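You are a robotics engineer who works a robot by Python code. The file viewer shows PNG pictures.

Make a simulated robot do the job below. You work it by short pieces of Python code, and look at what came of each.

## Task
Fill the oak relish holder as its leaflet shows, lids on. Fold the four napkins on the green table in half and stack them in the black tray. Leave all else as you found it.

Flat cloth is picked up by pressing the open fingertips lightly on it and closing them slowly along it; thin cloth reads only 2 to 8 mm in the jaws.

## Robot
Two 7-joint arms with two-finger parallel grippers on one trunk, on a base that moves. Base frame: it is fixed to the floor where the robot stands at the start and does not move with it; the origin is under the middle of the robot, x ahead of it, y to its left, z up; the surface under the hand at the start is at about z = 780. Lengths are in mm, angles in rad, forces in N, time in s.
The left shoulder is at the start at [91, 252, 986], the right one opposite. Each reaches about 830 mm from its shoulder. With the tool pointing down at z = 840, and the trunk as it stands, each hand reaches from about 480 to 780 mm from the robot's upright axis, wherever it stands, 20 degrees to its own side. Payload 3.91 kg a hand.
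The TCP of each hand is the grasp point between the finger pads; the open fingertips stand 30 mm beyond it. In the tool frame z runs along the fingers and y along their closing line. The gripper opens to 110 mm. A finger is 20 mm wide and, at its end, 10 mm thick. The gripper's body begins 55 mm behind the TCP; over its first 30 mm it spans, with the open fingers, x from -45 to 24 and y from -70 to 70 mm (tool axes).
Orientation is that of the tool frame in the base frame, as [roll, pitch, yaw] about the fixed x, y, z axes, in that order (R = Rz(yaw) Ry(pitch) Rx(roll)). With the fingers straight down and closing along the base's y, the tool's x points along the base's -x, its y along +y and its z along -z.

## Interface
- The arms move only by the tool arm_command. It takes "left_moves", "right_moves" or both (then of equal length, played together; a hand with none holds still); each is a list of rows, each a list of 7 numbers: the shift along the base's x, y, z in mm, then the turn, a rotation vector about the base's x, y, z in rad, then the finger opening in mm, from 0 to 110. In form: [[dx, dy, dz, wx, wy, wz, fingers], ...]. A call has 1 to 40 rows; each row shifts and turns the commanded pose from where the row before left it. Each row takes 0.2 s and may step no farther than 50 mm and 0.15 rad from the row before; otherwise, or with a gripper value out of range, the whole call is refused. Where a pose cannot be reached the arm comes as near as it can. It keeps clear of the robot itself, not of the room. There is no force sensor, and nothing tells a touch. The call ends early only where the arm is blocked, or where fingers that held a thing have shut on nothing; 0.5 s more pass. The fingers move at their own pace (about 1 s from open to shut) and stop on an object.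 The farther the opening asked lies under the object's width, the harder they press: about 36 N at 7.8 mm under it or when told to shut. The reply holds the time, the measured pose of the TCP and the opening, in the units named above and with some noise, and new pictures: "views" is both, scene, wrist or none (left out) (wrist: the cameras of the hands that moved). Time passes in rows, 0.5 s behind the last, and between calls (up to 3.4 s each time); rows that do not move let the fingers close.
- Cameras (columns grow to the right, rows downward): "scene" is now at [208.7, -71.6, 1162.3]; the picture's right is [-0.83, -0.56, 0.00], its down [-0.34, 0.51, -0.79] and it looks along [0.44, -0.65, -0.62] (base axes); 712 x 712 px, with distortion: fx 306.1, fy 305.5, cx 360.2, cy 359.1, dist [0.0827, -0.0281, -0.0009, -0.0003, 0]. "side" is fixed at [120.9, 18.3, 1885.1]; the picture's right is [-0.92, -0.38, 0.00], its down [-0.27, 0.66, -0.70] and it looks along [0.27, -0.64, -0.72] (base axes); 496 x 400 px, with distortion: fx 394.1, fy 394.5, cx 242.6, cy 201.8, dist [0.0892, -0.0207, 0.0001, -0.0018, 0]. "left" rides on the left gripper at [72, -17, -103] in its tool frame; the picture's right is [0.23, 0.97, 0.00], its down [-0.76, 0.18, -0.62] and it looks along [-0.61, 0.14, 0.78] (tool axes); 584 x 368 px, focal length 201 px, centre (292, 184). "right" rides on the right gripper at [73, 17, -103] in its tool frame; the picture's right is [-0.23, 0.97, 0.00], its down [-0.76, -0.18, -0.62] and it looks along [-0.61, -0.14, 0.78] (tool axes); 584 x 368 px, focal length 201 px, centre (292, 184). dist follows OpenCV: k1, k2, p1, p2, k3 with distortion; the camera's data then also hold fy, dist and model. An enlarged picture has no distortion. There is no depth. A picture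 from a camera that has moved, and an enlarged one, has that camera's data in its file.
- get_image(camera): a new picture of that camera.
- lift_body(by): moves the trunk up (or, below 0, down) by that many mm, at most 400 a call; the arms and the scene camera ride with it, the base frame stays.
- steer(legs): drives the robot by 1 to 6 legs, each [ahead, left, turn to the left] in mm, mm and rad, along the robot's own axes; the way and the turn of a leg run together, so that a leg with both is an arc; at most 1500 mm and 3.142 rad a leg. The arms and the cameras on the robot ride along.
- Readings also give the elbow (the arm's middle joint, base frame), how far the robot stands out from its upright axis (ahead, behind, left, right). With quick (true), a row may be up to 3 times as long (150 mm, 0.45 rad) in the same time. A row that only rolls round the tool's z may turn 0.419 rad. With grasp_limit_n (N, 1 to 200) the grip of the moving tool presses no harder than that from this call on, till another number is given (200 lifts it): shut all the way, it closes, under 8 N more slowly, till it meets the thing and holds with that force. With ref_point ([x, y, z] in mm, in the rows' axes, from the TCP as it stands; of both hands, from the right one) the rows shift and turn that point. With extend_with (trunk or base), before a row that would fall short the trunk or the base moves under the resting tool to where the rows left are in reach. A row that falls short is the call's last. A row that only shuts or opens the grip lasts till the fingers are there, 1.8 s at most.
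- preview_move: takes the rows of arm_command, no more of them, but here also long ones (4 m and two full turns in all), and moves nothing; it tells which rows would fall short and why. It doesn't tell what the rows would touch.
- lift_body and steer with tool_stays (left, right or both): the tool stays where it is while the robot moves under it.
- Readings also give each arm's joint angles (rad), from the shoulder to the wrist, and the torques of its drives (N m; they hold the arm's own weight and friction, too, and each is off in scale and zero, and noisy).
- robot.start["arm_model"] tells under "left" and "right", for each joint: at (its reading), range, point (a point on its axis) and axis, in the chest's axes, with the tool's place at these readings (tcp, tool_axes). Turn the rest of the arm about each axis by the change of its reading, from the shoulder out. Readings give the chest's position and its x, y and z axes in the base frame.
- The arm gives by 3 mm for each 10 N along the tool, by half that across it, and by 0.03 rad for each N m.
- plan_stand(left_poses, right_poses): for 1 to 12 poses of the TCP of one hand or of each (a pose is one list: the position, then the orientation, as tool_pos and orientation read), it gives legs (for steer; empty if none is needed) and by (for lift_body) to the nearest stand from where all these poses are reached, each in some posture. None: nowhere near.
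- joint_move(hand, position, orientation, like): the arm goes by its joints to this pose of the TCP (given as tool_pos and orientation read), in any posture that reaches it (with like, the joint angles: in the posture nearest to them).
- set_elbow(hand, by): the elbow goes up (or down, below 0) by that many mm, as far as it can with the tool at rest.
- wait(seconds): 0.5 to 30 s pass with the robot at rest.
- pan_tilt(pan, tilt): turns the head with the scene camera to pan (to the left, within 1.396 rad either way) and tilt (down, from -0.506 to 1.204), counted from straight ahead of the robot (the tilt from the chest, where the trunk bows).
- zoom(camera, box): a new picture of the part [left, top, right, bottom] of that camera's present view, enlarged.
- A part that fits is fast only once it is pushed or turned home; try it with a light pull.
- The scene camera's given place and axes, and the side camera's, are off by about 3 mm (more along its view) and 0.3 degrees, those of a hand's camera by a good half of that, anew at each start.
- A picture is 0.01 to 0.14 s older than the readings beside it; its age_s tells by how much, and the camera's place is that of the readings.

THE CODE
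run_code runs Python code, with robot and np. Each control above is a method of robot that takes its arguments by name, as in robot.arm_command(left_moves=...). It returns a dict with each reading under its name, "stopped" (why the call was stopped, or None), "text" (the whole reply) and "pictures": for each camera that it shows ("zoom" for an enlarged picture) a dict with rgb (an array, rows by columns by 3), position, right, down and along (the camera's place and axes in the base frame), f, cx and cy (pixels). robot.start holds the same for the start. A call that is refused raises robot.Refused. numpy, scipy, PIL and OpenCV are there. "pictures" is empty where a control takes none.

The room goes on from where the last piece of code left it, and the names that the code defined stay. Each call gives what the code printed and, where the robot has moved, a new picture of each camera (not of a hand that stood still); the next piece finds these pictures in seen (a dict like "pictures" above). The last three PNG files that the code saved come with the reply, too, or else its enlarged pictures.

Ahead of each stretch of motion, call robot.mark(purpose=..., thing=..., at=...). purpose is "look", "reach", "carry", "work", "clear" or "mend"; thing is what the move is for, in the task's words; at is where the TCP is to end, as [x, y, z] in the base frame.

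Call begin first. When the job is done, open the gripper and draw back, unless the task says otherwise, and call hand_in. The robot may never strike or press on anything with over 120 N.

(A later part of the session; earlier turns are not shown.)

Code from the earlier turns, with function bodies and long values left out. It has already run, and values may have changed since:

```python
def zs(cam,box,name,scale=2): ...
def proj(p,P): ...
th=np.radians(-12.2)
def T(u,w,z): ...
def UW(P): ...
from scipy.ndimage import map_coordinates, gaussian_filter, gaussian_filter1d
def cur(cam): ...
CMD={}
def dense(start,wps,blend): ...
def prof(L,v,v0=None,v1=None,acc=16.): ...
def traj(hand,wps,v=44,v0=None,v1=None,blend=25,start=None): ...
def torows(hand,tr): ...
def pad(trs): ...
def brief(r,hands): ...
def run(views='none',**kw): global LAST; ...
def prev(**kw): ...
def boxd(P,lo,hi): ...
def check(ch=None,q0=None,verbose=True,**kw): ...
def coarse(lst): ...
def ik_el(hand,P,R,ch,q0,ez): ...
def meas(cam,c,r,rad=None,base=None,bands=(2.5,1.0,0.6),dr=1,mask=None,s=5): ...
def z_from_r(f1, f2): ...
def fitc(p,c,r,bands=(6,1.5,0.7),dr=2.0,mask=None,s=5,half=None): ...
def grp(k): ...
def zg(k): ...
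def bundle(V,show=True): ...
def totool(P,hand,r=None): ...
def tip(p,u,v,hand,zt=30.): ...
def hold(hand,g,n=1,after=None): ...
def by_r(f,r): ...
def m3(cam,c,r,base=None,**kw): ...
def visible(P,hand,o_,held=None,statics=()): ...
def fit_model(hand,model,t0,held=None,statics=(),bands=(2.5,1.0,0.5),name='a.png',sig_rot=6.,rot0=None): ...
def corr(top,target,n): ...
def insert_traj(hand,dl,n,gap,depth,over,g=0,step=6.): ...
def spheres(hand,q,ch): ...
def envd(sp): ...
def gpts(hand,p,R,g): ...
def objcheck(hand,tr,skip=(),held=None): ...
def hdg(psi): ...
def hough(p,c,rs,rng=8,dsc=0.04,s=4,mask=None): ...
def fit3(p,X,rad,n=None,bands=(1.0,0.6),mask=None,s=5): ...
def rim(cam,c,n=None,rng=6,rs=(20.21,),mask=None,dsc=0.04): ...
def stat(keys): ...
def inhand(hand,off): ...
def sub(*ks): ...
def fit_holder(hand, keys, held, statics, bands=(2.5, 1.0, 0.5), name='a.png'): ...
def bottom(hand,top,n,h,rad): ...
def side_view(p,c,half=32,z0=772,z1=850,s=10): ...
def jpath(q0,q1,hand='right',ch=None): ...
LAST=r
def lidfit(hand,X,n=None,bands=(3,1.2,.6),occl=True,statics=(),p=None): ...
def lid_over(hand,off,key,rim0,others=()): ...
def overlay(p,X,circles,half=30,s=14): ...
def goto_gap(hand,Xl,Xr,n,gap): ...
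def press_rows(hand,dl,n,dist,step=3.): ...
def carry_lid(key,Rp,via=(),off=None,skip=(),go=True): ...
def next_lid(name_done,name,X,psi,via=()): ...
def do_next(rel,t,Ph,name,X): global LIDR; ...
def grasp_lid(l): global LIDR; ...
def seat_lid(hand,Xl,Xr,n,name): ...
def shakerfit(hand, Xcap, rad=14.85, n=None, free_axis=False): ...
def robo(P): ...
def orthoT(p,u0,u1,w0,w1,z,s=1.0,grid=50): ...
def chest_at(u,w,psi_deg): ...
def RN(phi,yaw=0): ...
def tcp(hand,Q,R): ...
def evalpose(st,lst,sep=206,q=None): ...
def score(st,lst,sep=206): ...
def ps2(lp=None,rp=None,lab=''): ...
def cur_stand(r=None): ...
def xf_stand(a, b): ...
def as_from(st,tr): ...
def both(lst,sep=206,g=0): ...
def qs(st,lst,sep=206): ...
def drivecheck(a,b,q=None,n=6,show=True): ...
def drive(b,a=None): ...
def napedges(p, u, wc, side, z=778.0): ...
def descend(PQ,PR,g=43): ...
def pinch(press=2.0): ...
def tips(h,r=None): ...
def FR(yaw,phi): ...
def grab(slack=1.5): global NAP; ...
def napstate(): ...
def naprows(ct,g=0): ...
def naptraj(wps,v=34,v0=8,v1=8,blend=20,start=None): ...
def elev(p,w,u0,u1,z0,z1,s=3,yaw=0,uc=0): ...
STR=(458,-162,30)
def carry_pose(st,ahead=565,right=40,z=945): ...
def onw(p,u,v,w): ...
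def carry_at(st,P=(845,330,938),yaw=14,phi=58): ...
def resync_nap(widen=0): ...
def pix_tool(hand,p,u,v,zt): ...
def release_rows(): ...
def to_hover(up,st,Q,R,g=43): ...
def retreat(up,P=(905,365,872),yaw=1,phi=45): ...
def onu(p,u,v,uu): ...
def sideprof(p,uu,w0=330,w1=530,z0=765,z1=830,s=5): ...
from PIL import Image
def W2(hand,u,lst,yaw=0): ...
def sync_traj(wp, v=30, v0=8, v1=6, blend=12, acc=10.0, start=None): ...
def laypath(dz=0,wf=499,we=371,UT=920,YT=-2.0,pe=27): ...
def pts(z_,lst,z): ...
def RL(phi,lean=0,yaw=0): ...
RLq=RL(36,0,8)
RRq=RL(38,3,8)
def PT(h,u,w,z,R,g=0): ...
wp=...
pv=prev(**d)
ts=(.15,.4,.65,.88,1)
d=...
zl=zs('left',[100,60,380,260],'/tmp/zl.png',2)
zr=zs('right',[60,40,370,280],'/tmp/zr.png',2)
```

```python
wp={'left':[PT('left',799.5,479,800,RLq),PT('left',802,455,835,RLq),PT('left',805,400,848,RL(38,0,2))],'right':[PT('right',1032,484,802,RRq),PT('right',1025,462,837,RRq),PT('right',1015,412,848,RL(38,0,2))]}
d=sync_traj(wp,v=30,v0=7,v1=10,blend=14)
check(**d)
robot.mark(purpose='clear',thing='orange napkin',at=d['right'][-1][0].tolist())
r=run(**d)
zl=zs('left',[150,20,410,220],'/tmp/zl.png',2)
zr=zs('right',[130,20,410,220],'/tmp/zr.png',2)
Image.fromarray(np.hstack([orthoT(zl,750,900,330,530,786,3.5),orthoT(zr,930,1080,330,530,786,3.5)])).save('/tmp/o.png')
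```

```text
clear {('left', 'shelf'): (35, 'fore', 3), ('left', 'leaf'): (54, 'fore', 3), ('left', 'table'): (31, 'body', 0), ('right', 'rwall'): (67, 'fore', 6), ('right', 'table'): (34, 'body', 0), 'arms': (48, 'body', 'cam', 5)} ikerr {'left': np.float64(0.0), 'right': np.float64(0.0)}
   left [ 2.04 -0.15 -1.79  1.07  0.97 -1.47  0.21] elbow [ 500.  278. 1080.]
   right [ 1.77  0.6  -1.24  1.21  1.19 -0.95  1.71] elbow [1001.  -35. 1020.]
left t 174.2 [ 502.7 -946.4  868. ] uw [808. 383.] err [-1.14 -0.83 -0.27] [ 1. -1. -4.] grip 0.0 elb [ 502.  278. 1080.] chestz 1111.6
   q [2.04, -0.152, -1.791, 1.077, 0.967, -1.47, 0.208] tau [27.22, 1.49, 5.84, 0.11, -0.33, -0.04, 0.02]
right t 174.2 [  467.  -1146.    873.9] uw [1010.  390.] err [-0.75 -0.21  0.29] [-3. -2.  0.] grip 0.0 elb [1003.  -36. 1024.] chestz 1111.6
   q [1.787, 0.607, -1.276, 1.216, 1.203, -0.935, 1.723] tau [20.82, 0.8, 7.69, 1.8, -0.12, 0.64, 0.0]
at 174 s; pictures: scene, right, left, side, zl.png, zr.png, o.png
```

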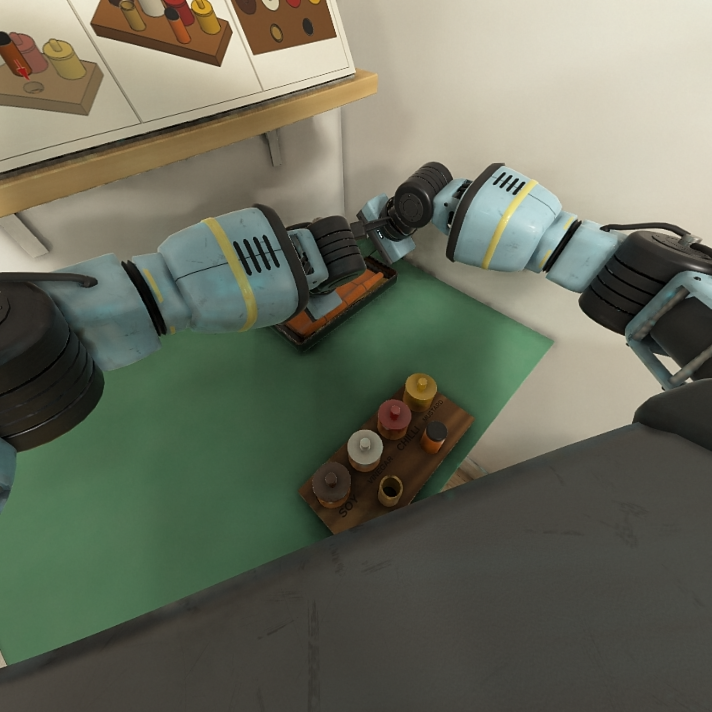

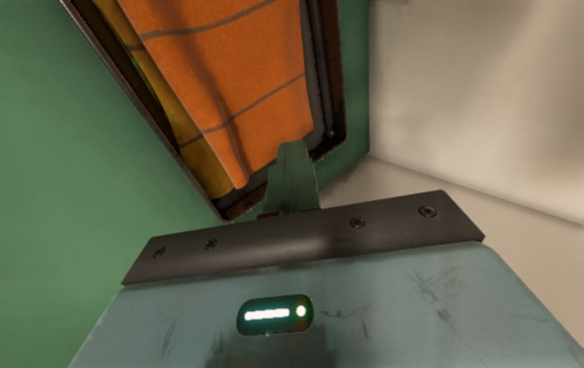

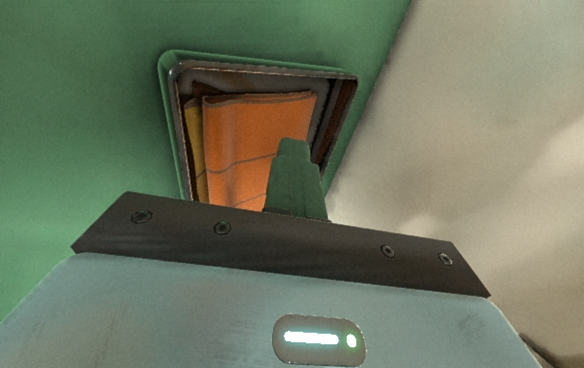

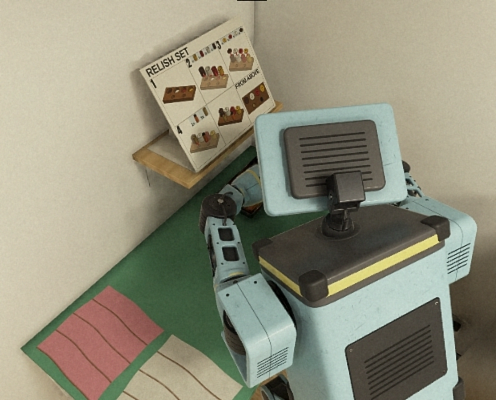

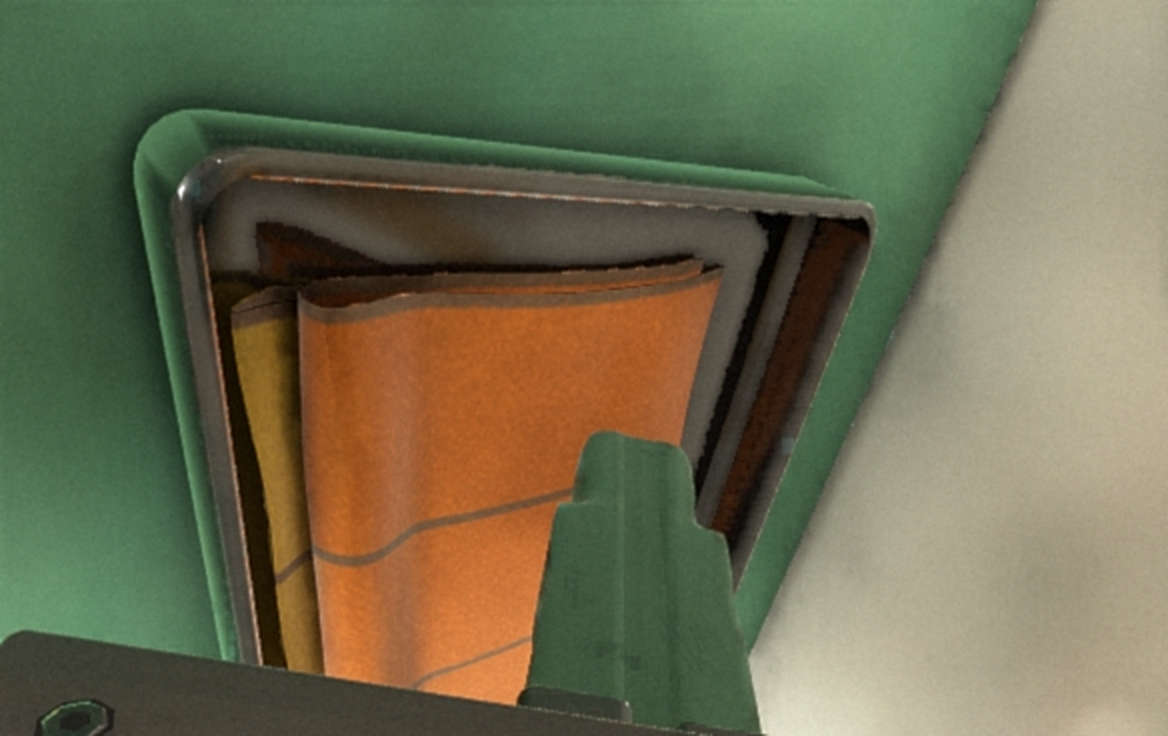

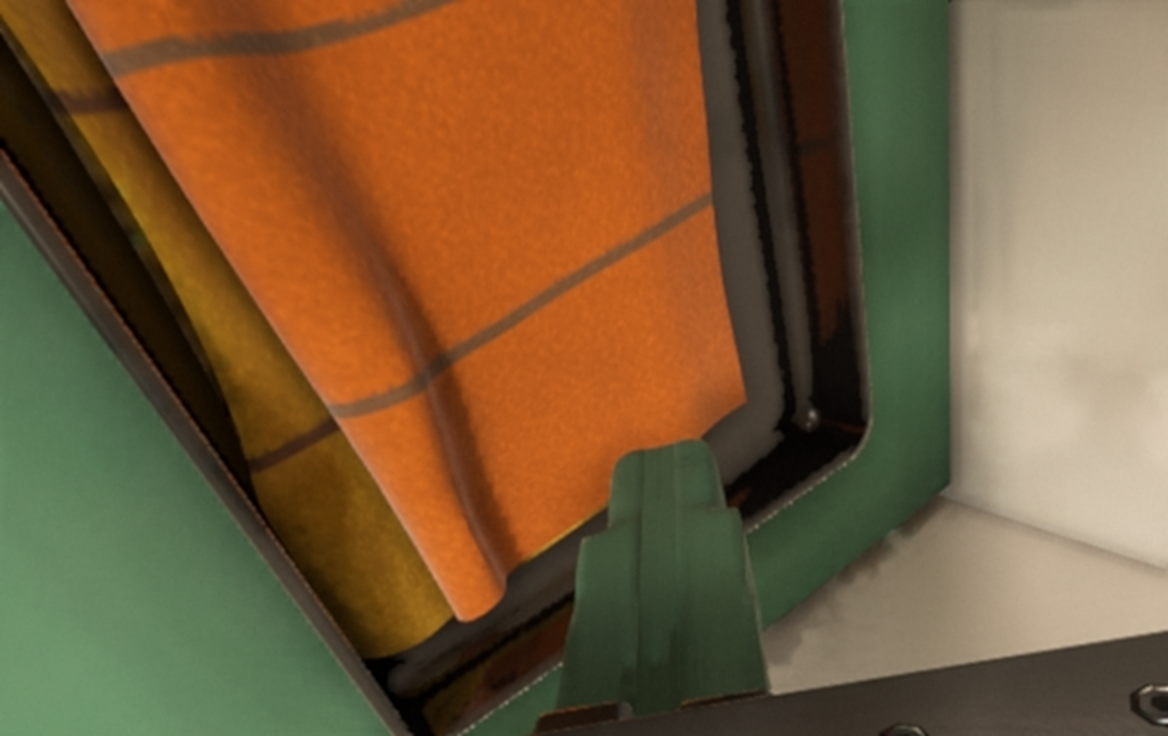

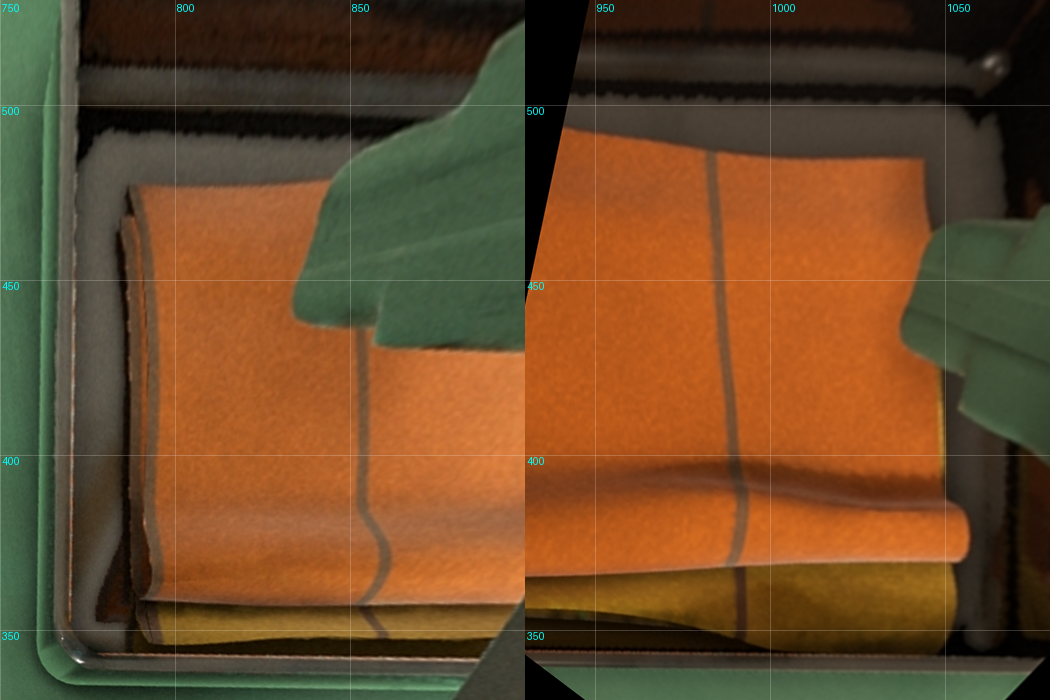

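```python
print(UW([0,0,0]),np.degrees(th)); print([l for l in robot.start['text'].split('\n') if 'stands' in l])
lstW=[(145,162,858,10),(145,162,779,0),(145,162,930,0)]
for st_ in ((75,-280,10),(90,-290,10),(100,-300,8),(120,-300,5),(140,-310,3),(110,-320,8),(80,-320,10),(150,-330,0),(60,-330,12)):
    print(st_,qs(st_,lstW,212))
for st_ in ((100,-300,8),(110,-320,8)): drivecheck(cur_stand(),st_,n=8)
ps=cur('side'); 
Image.fromarray(orthoT(ps,-60,620,-60,620,778,1.2)).save('/tmp/o.png')
```

```text
[ -11.1  -308.31    0.  ] -12.2
['stands out: [490.0, 320.0, 320.0, 630.0]']
(75, -280, 10) ({'left': (0.35, 4, 0), 'right': (0.19, 7, 0)}, {})
(90, -290, 10) ({'left': (0.35, 4, 0), 'right': (0.19, 7, 0)}, {})
(100, -300, 8) ({'left': (0.35, 6, 0), 'right': (0.18, 7, 0)}, {})
(120, -300, 5) ({'left': (0.35, 6, 0), 'right': (0.12, 7, 0)}, {})
(140, -310, 3) ({'left': (0.35, 6, 0), 'right': (0.1, 7, 0)}, {})
(110, -320, 8) ({'left': (0.35, 6, 0), 'right': (0.21, 7, 0)}, {})
(80, -320, 10) ({'left': (0.35, 6, 0), 'right': (0.24, 6, 0)}, {})
(150, -330, 0) ({'left': (0.35, 6, 0), 'right': (0.11, 7, 0)}, {})
(60, -330, 12) ({'left': (0.35, 6, 0), 'right': (0.25, 6, 0)}, {})
drive [-260.6   312.03    0.35] [[426.0, -160.0, 25.0], [377.0, -174.0, 23.0], [329.0, -190.0, 20.0], [281.0, -208.0, 18.0], [234.0, -228.0, 15.0], [189.0, -250.0, 13.0], [144.0, -274.0, 10.0], [100.0, -300.0, 8.0]] {('left', 'shelf'): (56, 'fore')}
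drive [-276.64  296.29    0.35] [[427.0, -163.0, 25.0], [379.0, -179.0, 23.0], [331.0, -198.0, 20.0], [285.0, -219.0, 18.0], [240.0, -241.0, 15.0], [195.0, -265.0, 13.0], [152.0, -292.0, 10.0], [110.0, -320.0, 8.0]] {('left', 'shelf'): (58, 'fore')}
at 174 s; pictures: o.png
```

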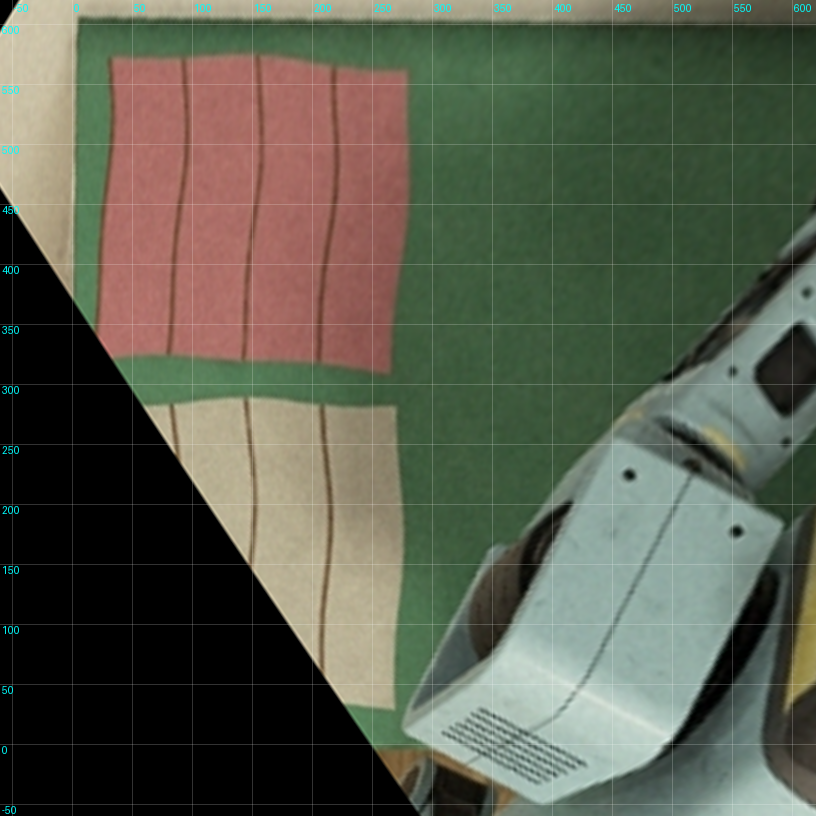

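```python
SW=(85,-305,10)
drivecheck(cur_stand(),SW,n=10)
robot.mark(purpose='reach',thing='white napkin',at=tcp('right',T(250,160,850),RN(0)).tolist())
r=drive(SW)
print({h:UW(tips(h)).round(0) for h in CMD})
ps=cur('scene'); Image.fromarray(orthoT(ps,-60,420,-40,620,778,1.3)).save('/tmp/o.png')
```

```text
drive [-275.38  319.77    0.31] [[434.0, -159.0, 26.0], [394.0, -170.0, 24.0], [353.0, -183.0, 22.0], [313.0, -197.0, 21.0], [274.0, -212.0, 19.0], [235.0, -228.0, 17.0], [197.0, -245.0, 15.0], [159.0, -264.0, 14.0], [122.0, -284.0, 12.0], [85.0, -305.0, 10.0]] {('left', 'shelf'): (53, 'fore')}
stand [  82.1 -307.8    9.5] None
left t 177.7 [ 544.7 -371.4  867.8] uw [237. 303.] err [0. 0. 0.] [0. 0. 0.] grip 0.0 elb [ -22.  108. 1080.] chestz 1111.7
   q [2.04, -0.152, -1.791, 1.077, 0.967, -1.47, 0.208] tau [27.38, 1.4, 5.98, 0.09, -0.28, -0.13, -0.09]
right t 177.7 [ 572.6 -572.   873.7] uw [427. 372.] err [0. 0. 0.] [0. 0. 0.] grip 0.0 elb [ 553.  -35. 1024.] chestz 1111.7
   q [1.787, 0.606, -1.276, 1.216, 1.203, -0.934, 1.723] tau [20.32, 0.98, 7.77, 1.98, -0.01, 0.7, -0.06]
{'left': array([230., 317., 848.]), 'right': array([425., 394., 848.])}
at 178 s; pictures: scene, right, left, side, o.png
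```

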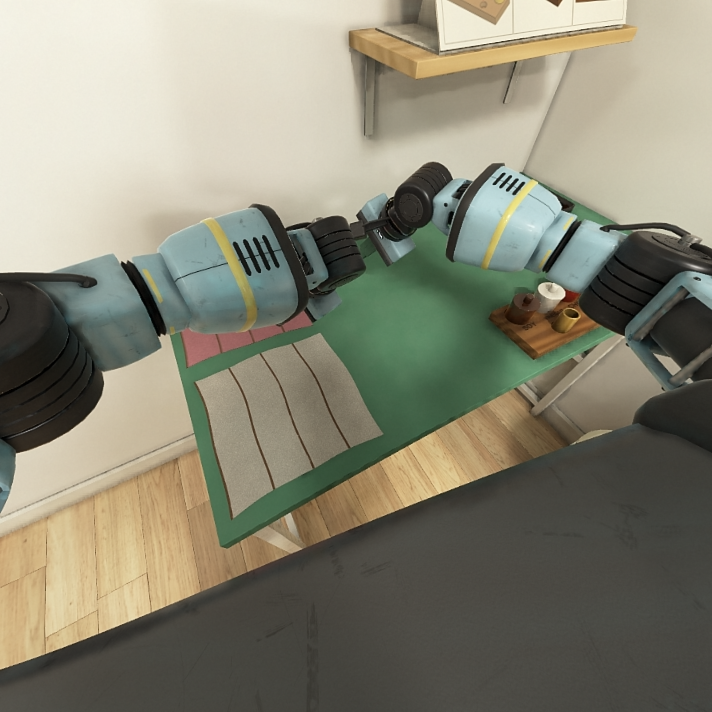

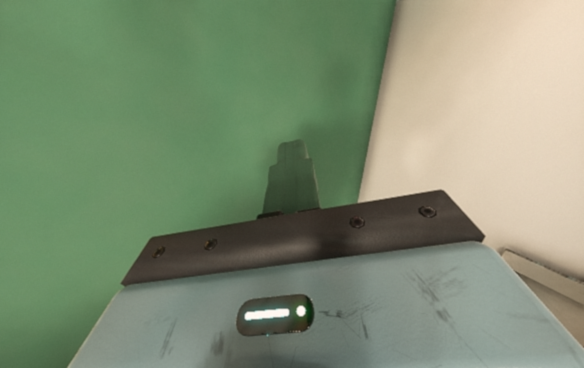

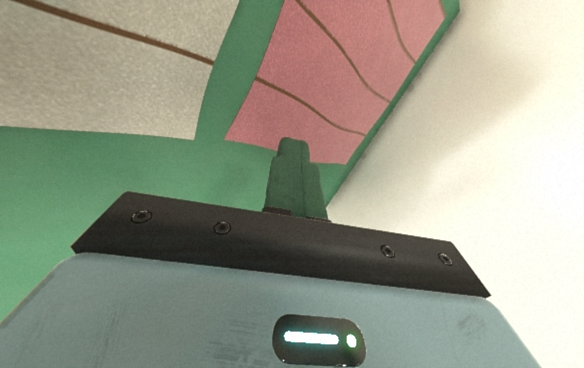

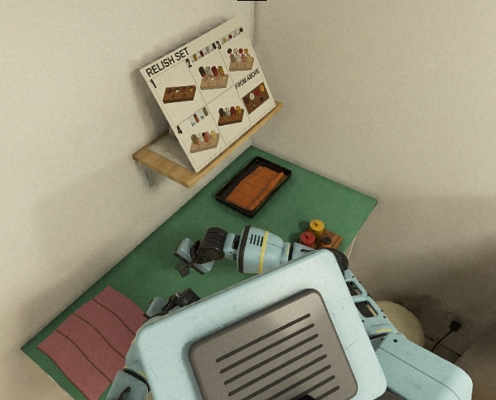

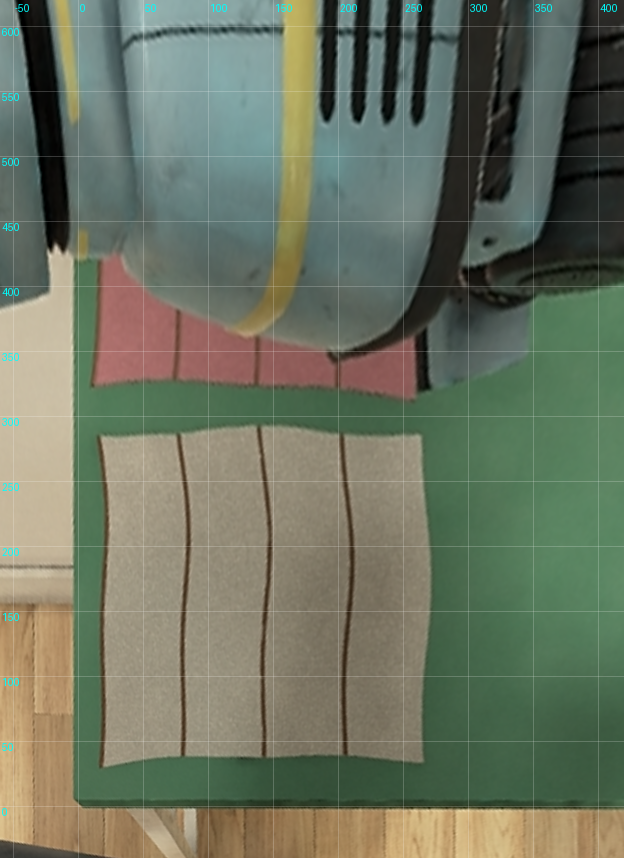

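```python
wp={'left':[PT('left',110,215,850,RN(10,-5),43),PT('left',40,157,825,RN(0),43)],'right':[PT('right',320,255,850,RN(10,-5),43),PT('right',252,164,825,RN(0),43)]}
d=sync_traj(wp,v=44,v0=12,v1=10,blend=30,acc=14.); qq=check(**d); pv=prev(**d)
if 'every row' in pv['text']:
    r=run(**d)
    pl,pr_=cur('left'),cur('right')
    Image.fromarray(np.hstack([orthoT(pl,-10,170,10,310,778,2),orthoT(pr_,120,300,10,310,778,2)])).save('/tmp/o.png')
    mL=napedges(pl,40,158,-1); mR=napedges(pr_,250,162,1)
```

```text
clear {'arms': (44, 'body', 'cam', 3)} ikerr {'left': np.float64(0.0), 'right': np.float64(0.0)}
   left [ 1.98  0.59 -1.63  1.95  1.44 -1.5  -0.04] elbow [-263.  116. 1068.]
   right [ 1.83  0.44 -1.41  1.74  1.35 -1.66  2.67] elbow [ 508.   -2. 1027.]
preview 9 rows: every row is in reach
left t 179.9 [ 443.3 -149.5  850.9] uw [ 41. 157.] err [-0.14  0.9   0.1 ] [-1. -4.  1.] grip 43.1 elb [-263.  115. 1064.] chestz 1111.7
   q [1.963, 0.588, -1.611, 1.95, 1.429, -1.508, -0.033] tau [23.15, 1.44, 7.46, 1.3, 0.29, -0.07, -0.06]
right t 179.9 [ 405.9 -352.2  858.5] uw [247. 163.] err [-0.17  0.37  0.3 ] [0. 2. 0.] grip 42.2 elb [ 507.   -3. 1023.] chestz 1111.7
   q [1.815, 0.442, -1.382, 1.742, 1.34, -1.679, 2.667] tau [16.86, -0.9, 8.05, 1.48, 0.07, 0.07, -0.03]
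near 28.0 far 279.5 len 251.5 mid 153.75 edge u 16.5
near 33.0 far 286.0 len 253.0 mid 159.5 edge u 279.25
at 180 s; pictures: scene, right, left, side, o.png
```

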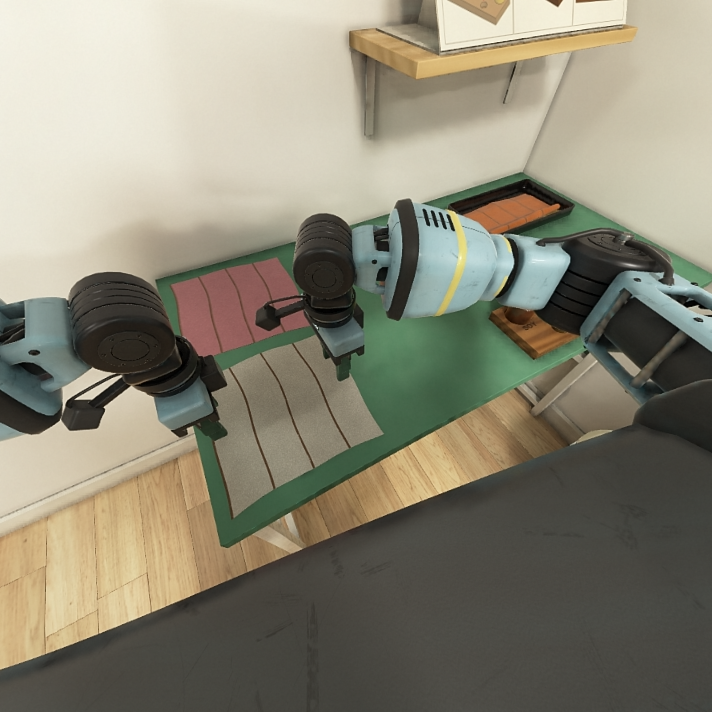

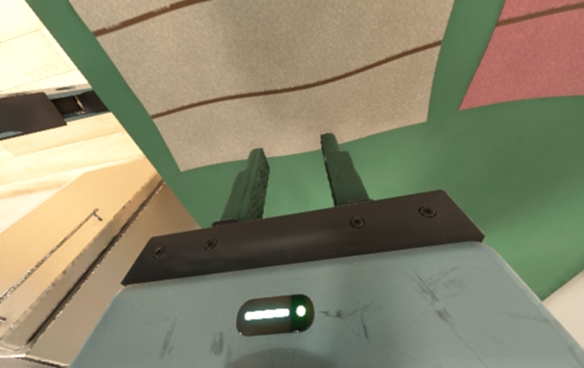

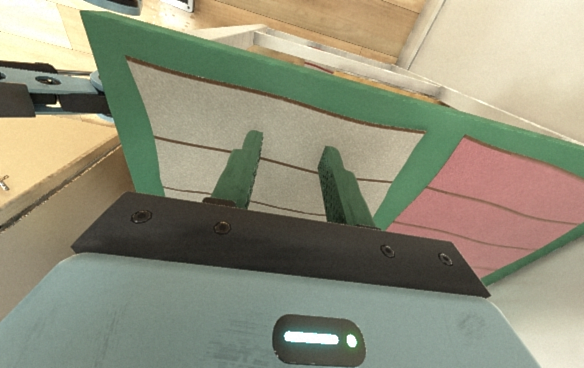

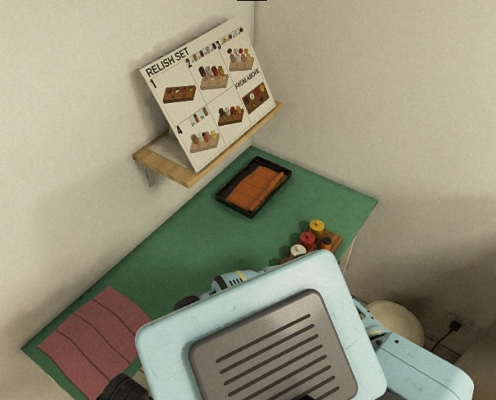

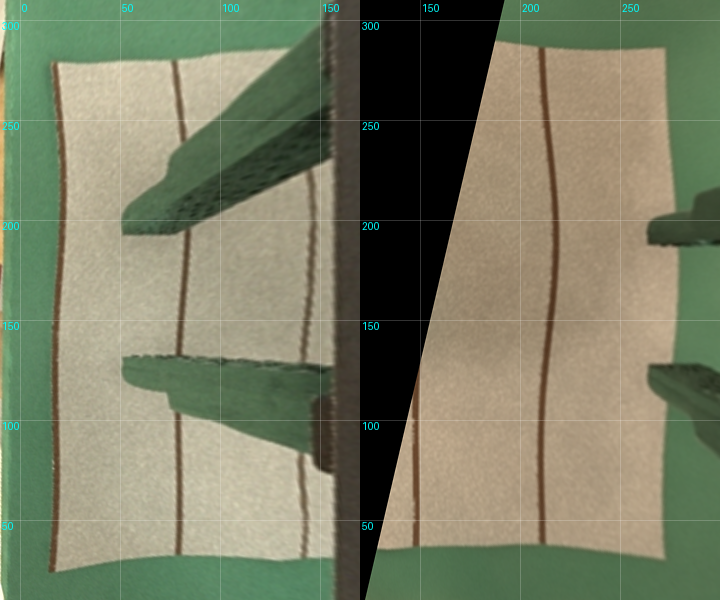

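```python
PQ={'left':T(mL[1]+22,mL[0],777.5),'right':T(mR[1]-22,mR[0],776.8)}; PR={h:RN(0) for h in PQ}
d={}
for h in PQ:
    P=tcp(h,PQ[h],PR[h]); P0=CMD[h][0]
    d[h]=[(P0+(P-P0)*np.array([a,a,0])+np.array([0,0,P[2]+z-P0[2]]),PR[h],43) for a,z in((.4,39),(.85,24),(1,12),(1,5.5),(1,2),(1,0))]
robot.mark(purpose='reach',thing='white napkin',at=d['right'][-1][0].tolist())
r=run(**d)
print({h:UW(tips(h)).round(1) for h in CMD})
def halves(h,u,wc,dn=(95,150)):
    p=cur(h)
    def green(P):
        uv=proj(p,P); I=p['rgb'].astype(float); c=np.stack([map_coordinates(I[...,k],[uv[:,1],uv[:,0]],order=1,cval=np.nan) for k in range(3)],1); return (c[:,1]-c[:,0])/(c.sum(1)+1)
    out=[]
    for sg in(-1,1):
        s=np.linspace(wc+sg*dn[0],wc+sg*dn[1],221); g=np.mean([green(np.array([T(u+e,x,778) for x in s])) for e in(-2,0,2)],0); g=gaussian_filter1d(g,4,order=1,mode='nearest'); out.append(s[np.nanargmax(g)])
    wt=UW(tips(h))[1]; print(h,'near',round(out[0],1),'far',round(out[1],1),'tip',round(wt,1),'near half',round(wt-out[0],1),'far half',round(out[1]-wt,1)); return out[0],out[1],wt
H0={'left':halves('left',mL[1]+22,mL[0]),'right':halves('right',mR[1]-26,mR[0])}
```

```text
left t 181.3 [ 440.6 -147.5  806.9] uw [ 40. 154.] err [0.02 0.75 3.6 ] [-1. -4.  0.] grip 43.1 elb [-262.  112. 1044.] chestz 1112.2
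   q [1.899, 0.581, -1.67, 1.923, 1.349, -1.436, -0.037] tau [18.77, 1.54, 5.46, 1.47, 0.17, 0.19, -0.07]
right t 181.3 [ 401.  -355.8  813.7] uw [252. 159.] err [0.44 0.95 3.7 ] [ 2. -1.  0.] grip 42.2 elb [ 510.  -11. 1004.] chestz 1112.2
   q [1.756, 0.457, -1.442, 1.728, 1.274, -1.595, 2.651] tau [13.99, -1.11, 5.59, 1.21, -0.06, 0.34, -0.04]
{'left': array([ 37.8, 153.7, 781.1]), 'right': array([256.2, 159.7, 780.5])}
left near 26.5 far 279.5 tip 153.7 near half 127.2 far half 125.8
right near 32.8 far 286.5 tip 159.7 near half 127.0 far half 126.8
at 181 s; pictures: scene, right, left, side
```

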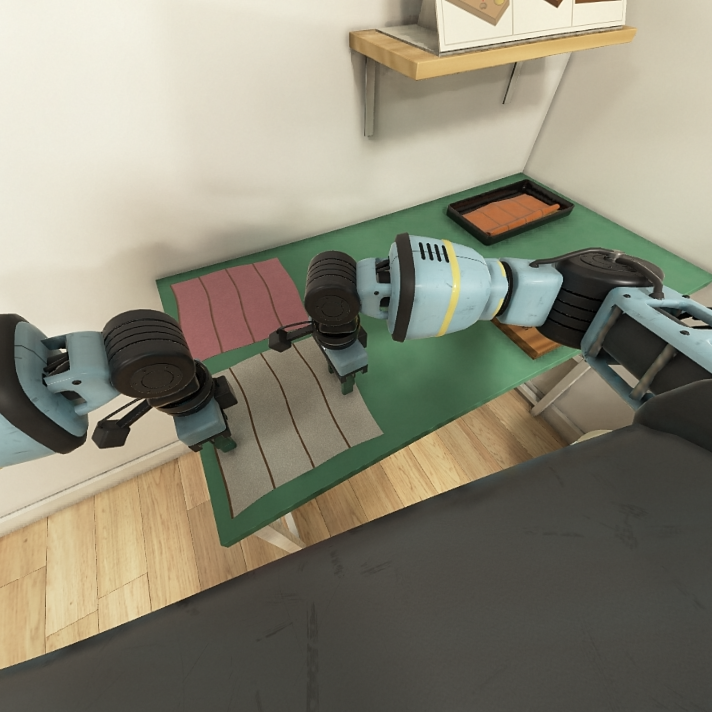

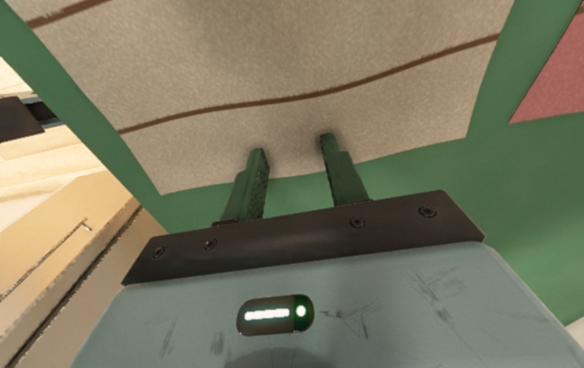

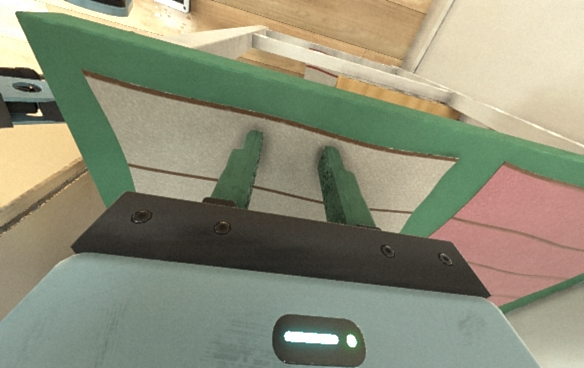

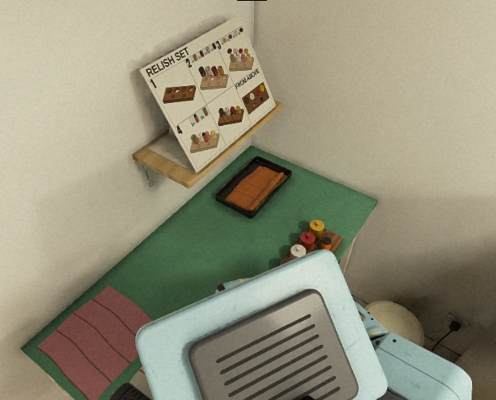

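```python
robot.mark(purpose='work',thing='white napkin (pinch its midline)',at=CMD['right'][0].tolist())
r=run(**{h:[(CMD[h][0],CMD[h][1],g) for g in(39,34,29,25)] for h in CMD},grasp_limit_n=25)
H1={'left':halves('left',mL[1]+22,mL[0]),'right':halves('right',mR[1]-26,mR[0])}
```

```text
left t 183.1 [ 439.4 -147.7  806.8] uw [ 40. 152.] err [-1.18  0.55  3.5 ] [-2.  2. -4.] grip 25.1 elb [-262.  112. 1044.] chestz 1112.0
   q [1.897, 0.581, -1.67, 1.922, 1.354, -1.436, -0.044] tau [20.06, 2.67, 5.64, 1.32, -0.28, 0.14, -0.04]
right t 183.1 [ 400.1 -355.3  813.4] uw [252. 158.] err [-0.46  1.45  3.4 ] [-2. -1.  0.] grip 25.1 elb [ 510.  -11. 1004.] chestz 1112.0
   q [1.756, 0.456, -1.443, 1.73, 1.272, -1.597, 2.655] tau [15.04, -0.48, 5.87, 1.19, -0.32, 0.34, -0.05]
left near 34.2 far 275.0 tip 152.4 near half 118.2 far half 122.6
right near 37.0 far 283.0 tip 158.8 near half 121.8 far half 124.2
at 183 s; pictures: scene, right, left, side
```

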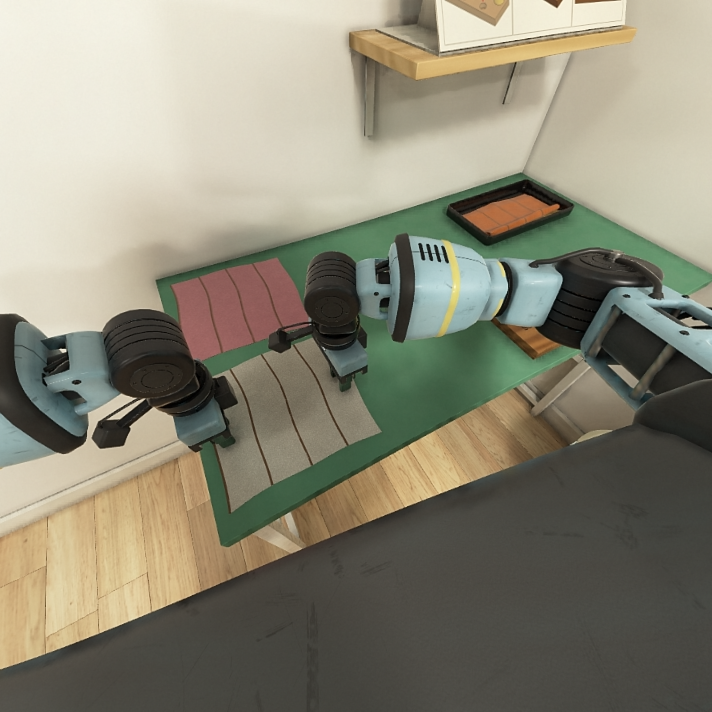

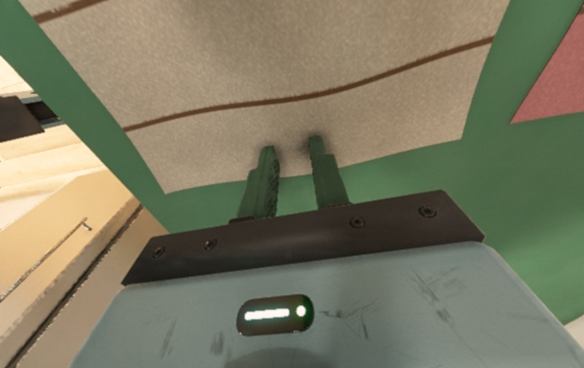

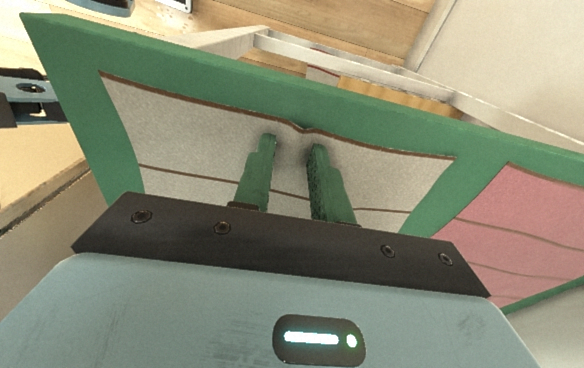

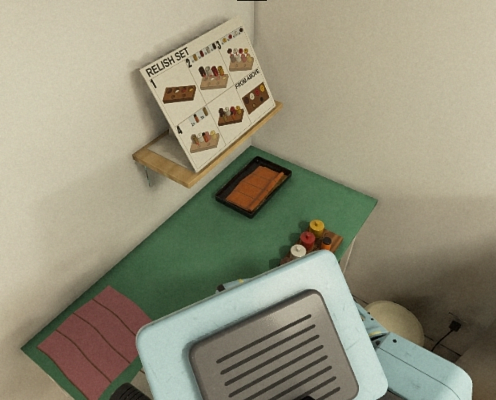

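```python
d={}
for h,ph in(('left',-0.4),('right',-0.2)):
    R=RN(ph); d[h]=[(tcp(h,PQ[h],R),R,g) for g in(21,17,13,0)]
r=run(**d,grasp_limit_n=25)
H2={'left':halves('left',mL[1]+22,mL[0],(85,140)),'right':halves('right',mR[1]-26,mR[0],(85,140))}
zl=zs('left',[200,70,400,200],'/tmp/zl.png',1.5)
zr=zs('right',[190,60,390,190],'/tmp/zr.png',1.5)
```

```text
left t 185.2 [ 440.3 -148.5  806.8] uw [ 41. 153.] err [-0.46 -0.21  3.5 ] [-1. -3.  2.] grip 1.9 elb [-262.  113. 1044.] chestz 1112.0
   q [1.897, 0.578, -1.667, 1.918, 1.354, -1.438, -0.04] tau [19.51, 2.39, 4.9, 1.44, 0.25, -0.23, -0.03]
right t 185.2 [ 400.8 -354.7  813.6] uw [251. 158.] err [0.12 2.08 3.6 ] [ 1. -5.  4.] grip 2.2 elb [ 510.  -11. 1004.] chestz 1112.0
   q [1.754, 0.456, -1.44, 1.73, 1.272, -1.597, 2.651] tau [14.56, 0.17, 5.32, 1.56, -0.05, -0.2, -0.06]
left near 41.2 far 265.2 tip 153.4 near half 112.2 far half 111.8
right near 48.0 far 269.2 tip 159.4 near half 111.4 far half 109.9
at 185 s; pictures: scene, right, left, side, zl.png, zr.png
```

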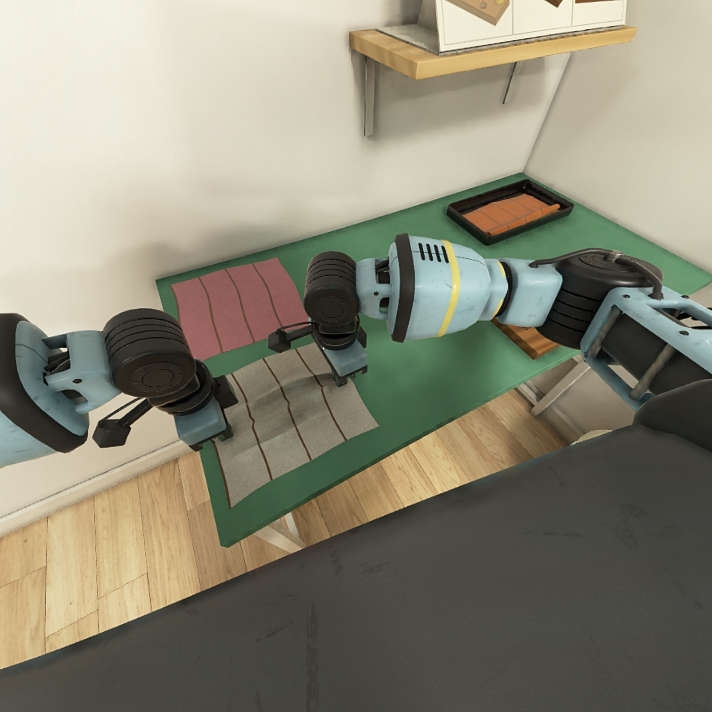

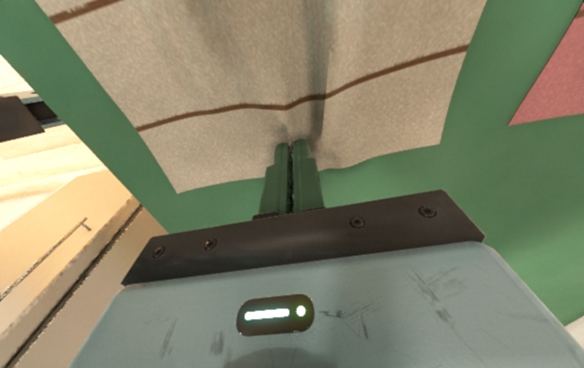

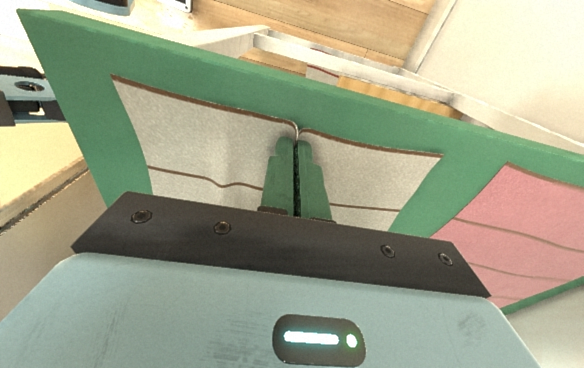

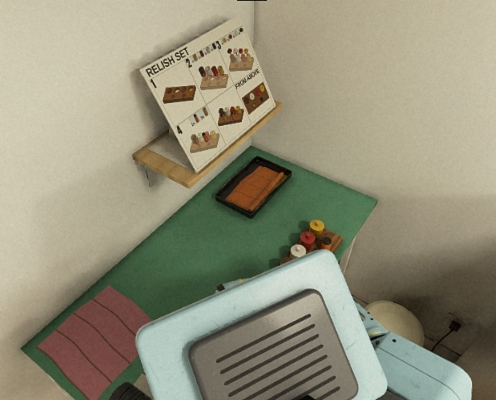

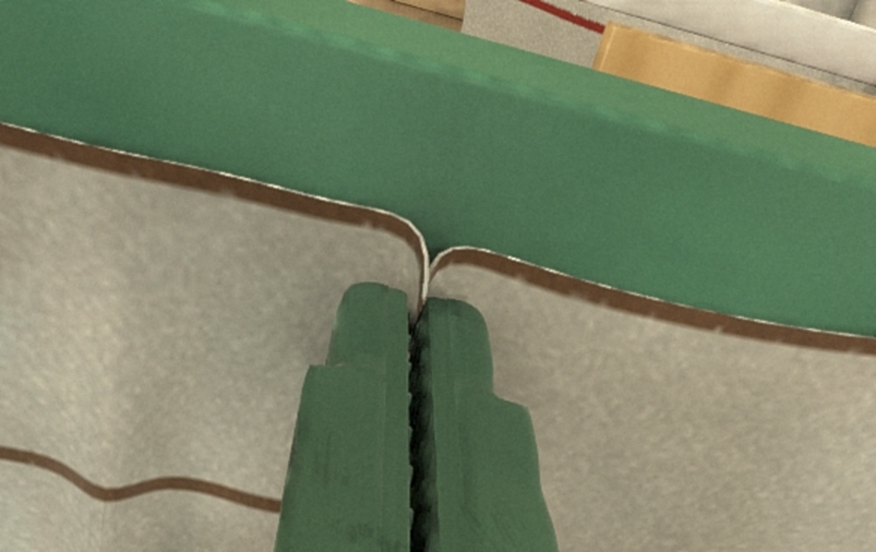

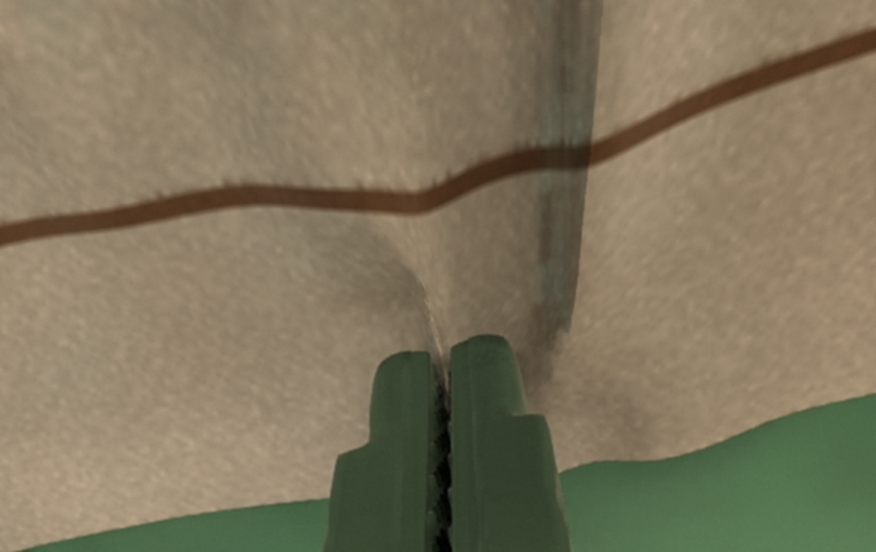

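```python
grab(); c,F=napstate(); st=cur_stand(); U0=UW(c)
CA=dict(P=(880,340,944),yaw=6,phi=60); cp=carry_at(st,**CA); print(UW(cp[0]).round(0),cp[1:])
d=naptraj([(T(U0[0],U0[1],850),-1.6,0),(T(U0[0]+6,U0[1]+12,925),-2,2),(T(U0[0]+70,U0[1]+65,944),-7,26),cp],v=38,v0=8,v1=10,blend=28)
qq=check(**d); drivecheck(st,STR,qq,n=10); pv=prev(**d)
if 'every row' in pv['text']:
    robot.mark(purpose='carry',thing='white napkin',at=d['right'][-1][0].tolist())
    r=run(**d)
    q={h:np.array(LAST[h+'_joint angles']) for h in('left','right')}; drivecheck(cur_stand(),STR,q,n=12)
```

```text
yaw -1.6 sep 216.4 [146.96 156.4  780.7 ]
[301. 310. 944.] (np.float64(-14.542195344054882), 60)
clear {'arms': (55, 'flange', 'cam', 0)} ikerr {'left': np.float64(0.0), 'right': np.float64(0.0)}
   left [ 2.23 -0.07 -1.88  1.53  0.8  -1.74  0.44] elbow [ -50.  116. 1141.]
   right [ 1.73  0.9  -1.23  1.79  0.82 -0.75  2.24] elbow [ 618. -108. 1031.]
drive [ 265.72 -306.51   -0.36] [[117.0, -287.0, 12.0], [152.0, -268.0, 14.0], [189.0, -250.0, 16.0], [226.0, -233.0, 18.0], [263.0, -218.0, 20.0], [301.0, -204.0, 22.0], [340.0, -191.0, 24.0], [379.0, -180.0, 26.0], [418.0, -170.0, 28.0], [458.0, -162.0, 30.0]] {('left', 'shelf'): (33, 'fore'), ('left', 'leaf'): (47, 'upper'), ('right', 'rwall'): (40, 'fore')}
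preview 16 rows: every row is in reach
left t 188.9 [ 512.2 -331.1  957.4] uw [204. 262.] err [0.36 0.26 0.33] [ 0. -2.  1.] grip 1.9 elb [ -51.  117. 1138.] chestz 1112.0
   q [2.224, -0.065, -1.868, 1.527, 0.787, -1.747, 0.435] tau [24.73, 3.46, 6.61, -0.17, -0.37, -0.36, -0.04]
right t 188.9 [ 514.2 -539.   960.4] uw [407. 308.] err [0.07 0.83 0.53] [-5.  2.  1.] grip 2.2 elb [ 616. -107. 1026.] chestz 1112.0
   q [1.702, 0.89, -1.192, 1.794, 0.813, -0.768, 2.224] tau [16.66, 2.99, 9.1, 1.47, -0.56, 0.64, 0.06]
drive [ 265.8  -306.46   -0.36] [[111.0, -291.0, 11.0], [141.0, -274.0, 13.0], [171.0, -259.0, 15.0], [201.0, -244.0, 16.0], [232.0, -231.0, 18.0], [263.0, -218.0, 20.0], [295.0, -206.0, 21.0], [327.0, -196.0, 23.0], [359.0, -186.0, 25.0], [392.0, -177.0, 27.0], [425.0, -169.0, 28.0], [458.0, -162.0, 30.0]] {('left', 'shelf'): (32, 'upper'), ('left', 'leaf'): (47, 'fore'), ('right', 'rwall'): (41, 'upper')}
at 189 s; pictures: scene, right, left, side
```

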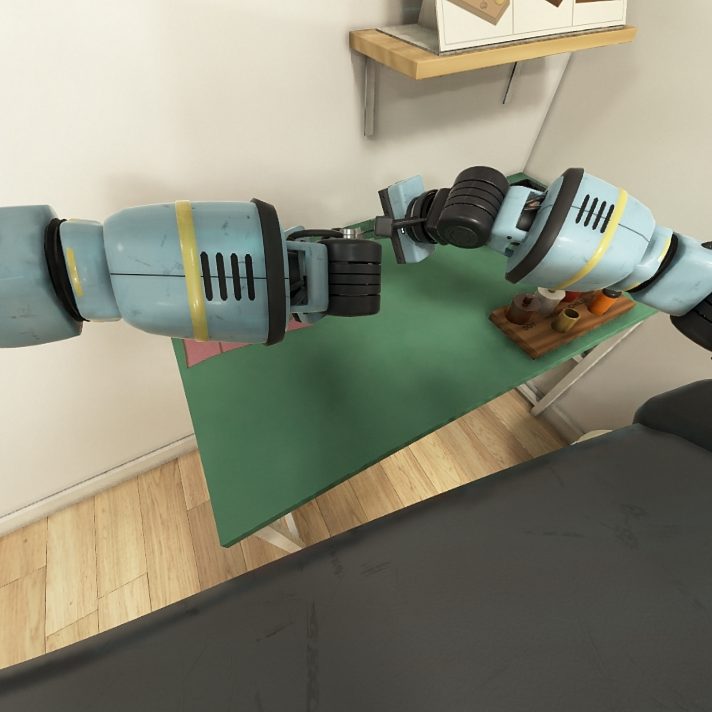

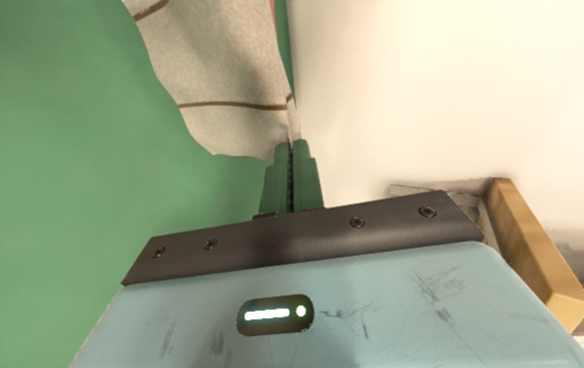

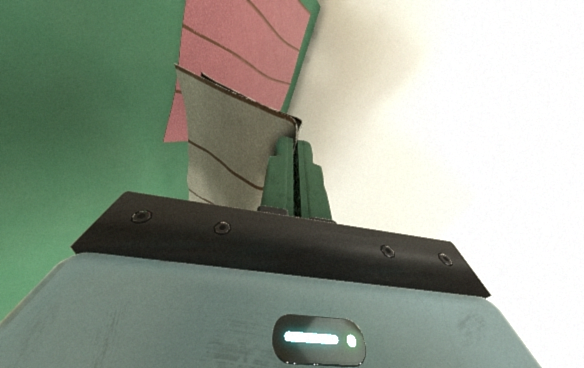

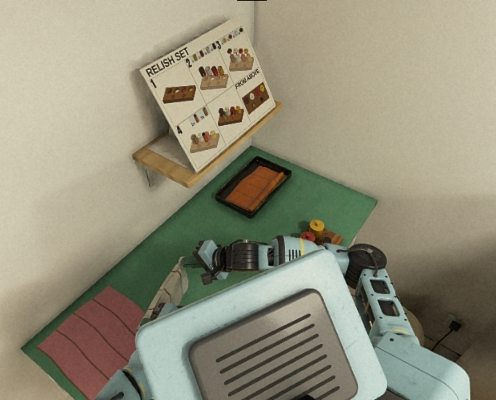

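```python
robot.mark(purpose='carry',thing='white napkin',at=T(980,305,960).tolist())
r=drive((455,-163,30))
for h in CMD: CMD[h][2]=0
c,F=napstate(); print(UW(c).round(1),{h:UW(tips(h)).round(1) for h in CMD})
pl,pr_=cur('left'),cur('right')
Image.fromarray(np.vstack([orthoT(pl,730,1110,310,560,803,2.5),orthoT(pr_,730,1110,310,560,803,2.5)])).save('/tmp/o.png')
zl=zs('left',[130,20,370,220],'/tmp/zl.png',2)
zr=zs('right',[110,0,370,200],'/tmp/zr.png',2)
```

```text
stand [ 460.8 -167.3   30.4] None
left t 192.0 [ 449.1 -905.9  957.3] uw [779. 322.] err [0. 0. 0.] [0. 0. 0.] grip 1.9 elb [ 488.  278. 1138.] chestz 1112.4
   q [2.224, -0.065, -1.866, 1.527, 0.789, -1.747, 0.435] tau [24.9, 3.55, 6.57, -0.23, -0.36, -0.41, -0.1]
right t 192.0 [  376.9 -1100.7   960. ] uw [985. 293.] err [0. 0. 0.] [0. 0. 0.] grip 2.2 elb [1032. -170. 1026.] chestz 1112.4
   q [1.702, 0.89, -1.192, 1.794, 0.815, -0.768, 2.224] tau [16.89, 2.66, 8.77, 1.6, -0.58, 0.55, 0.05]
[886.1 332.8 944.2] {'left': array([779.6, 344.5, 944.4]), 'right': array([992.6, 321.1, 944. ])}
at 193 s; pictures: scene, right, left, side, o.png, zl.png, zr.png
```

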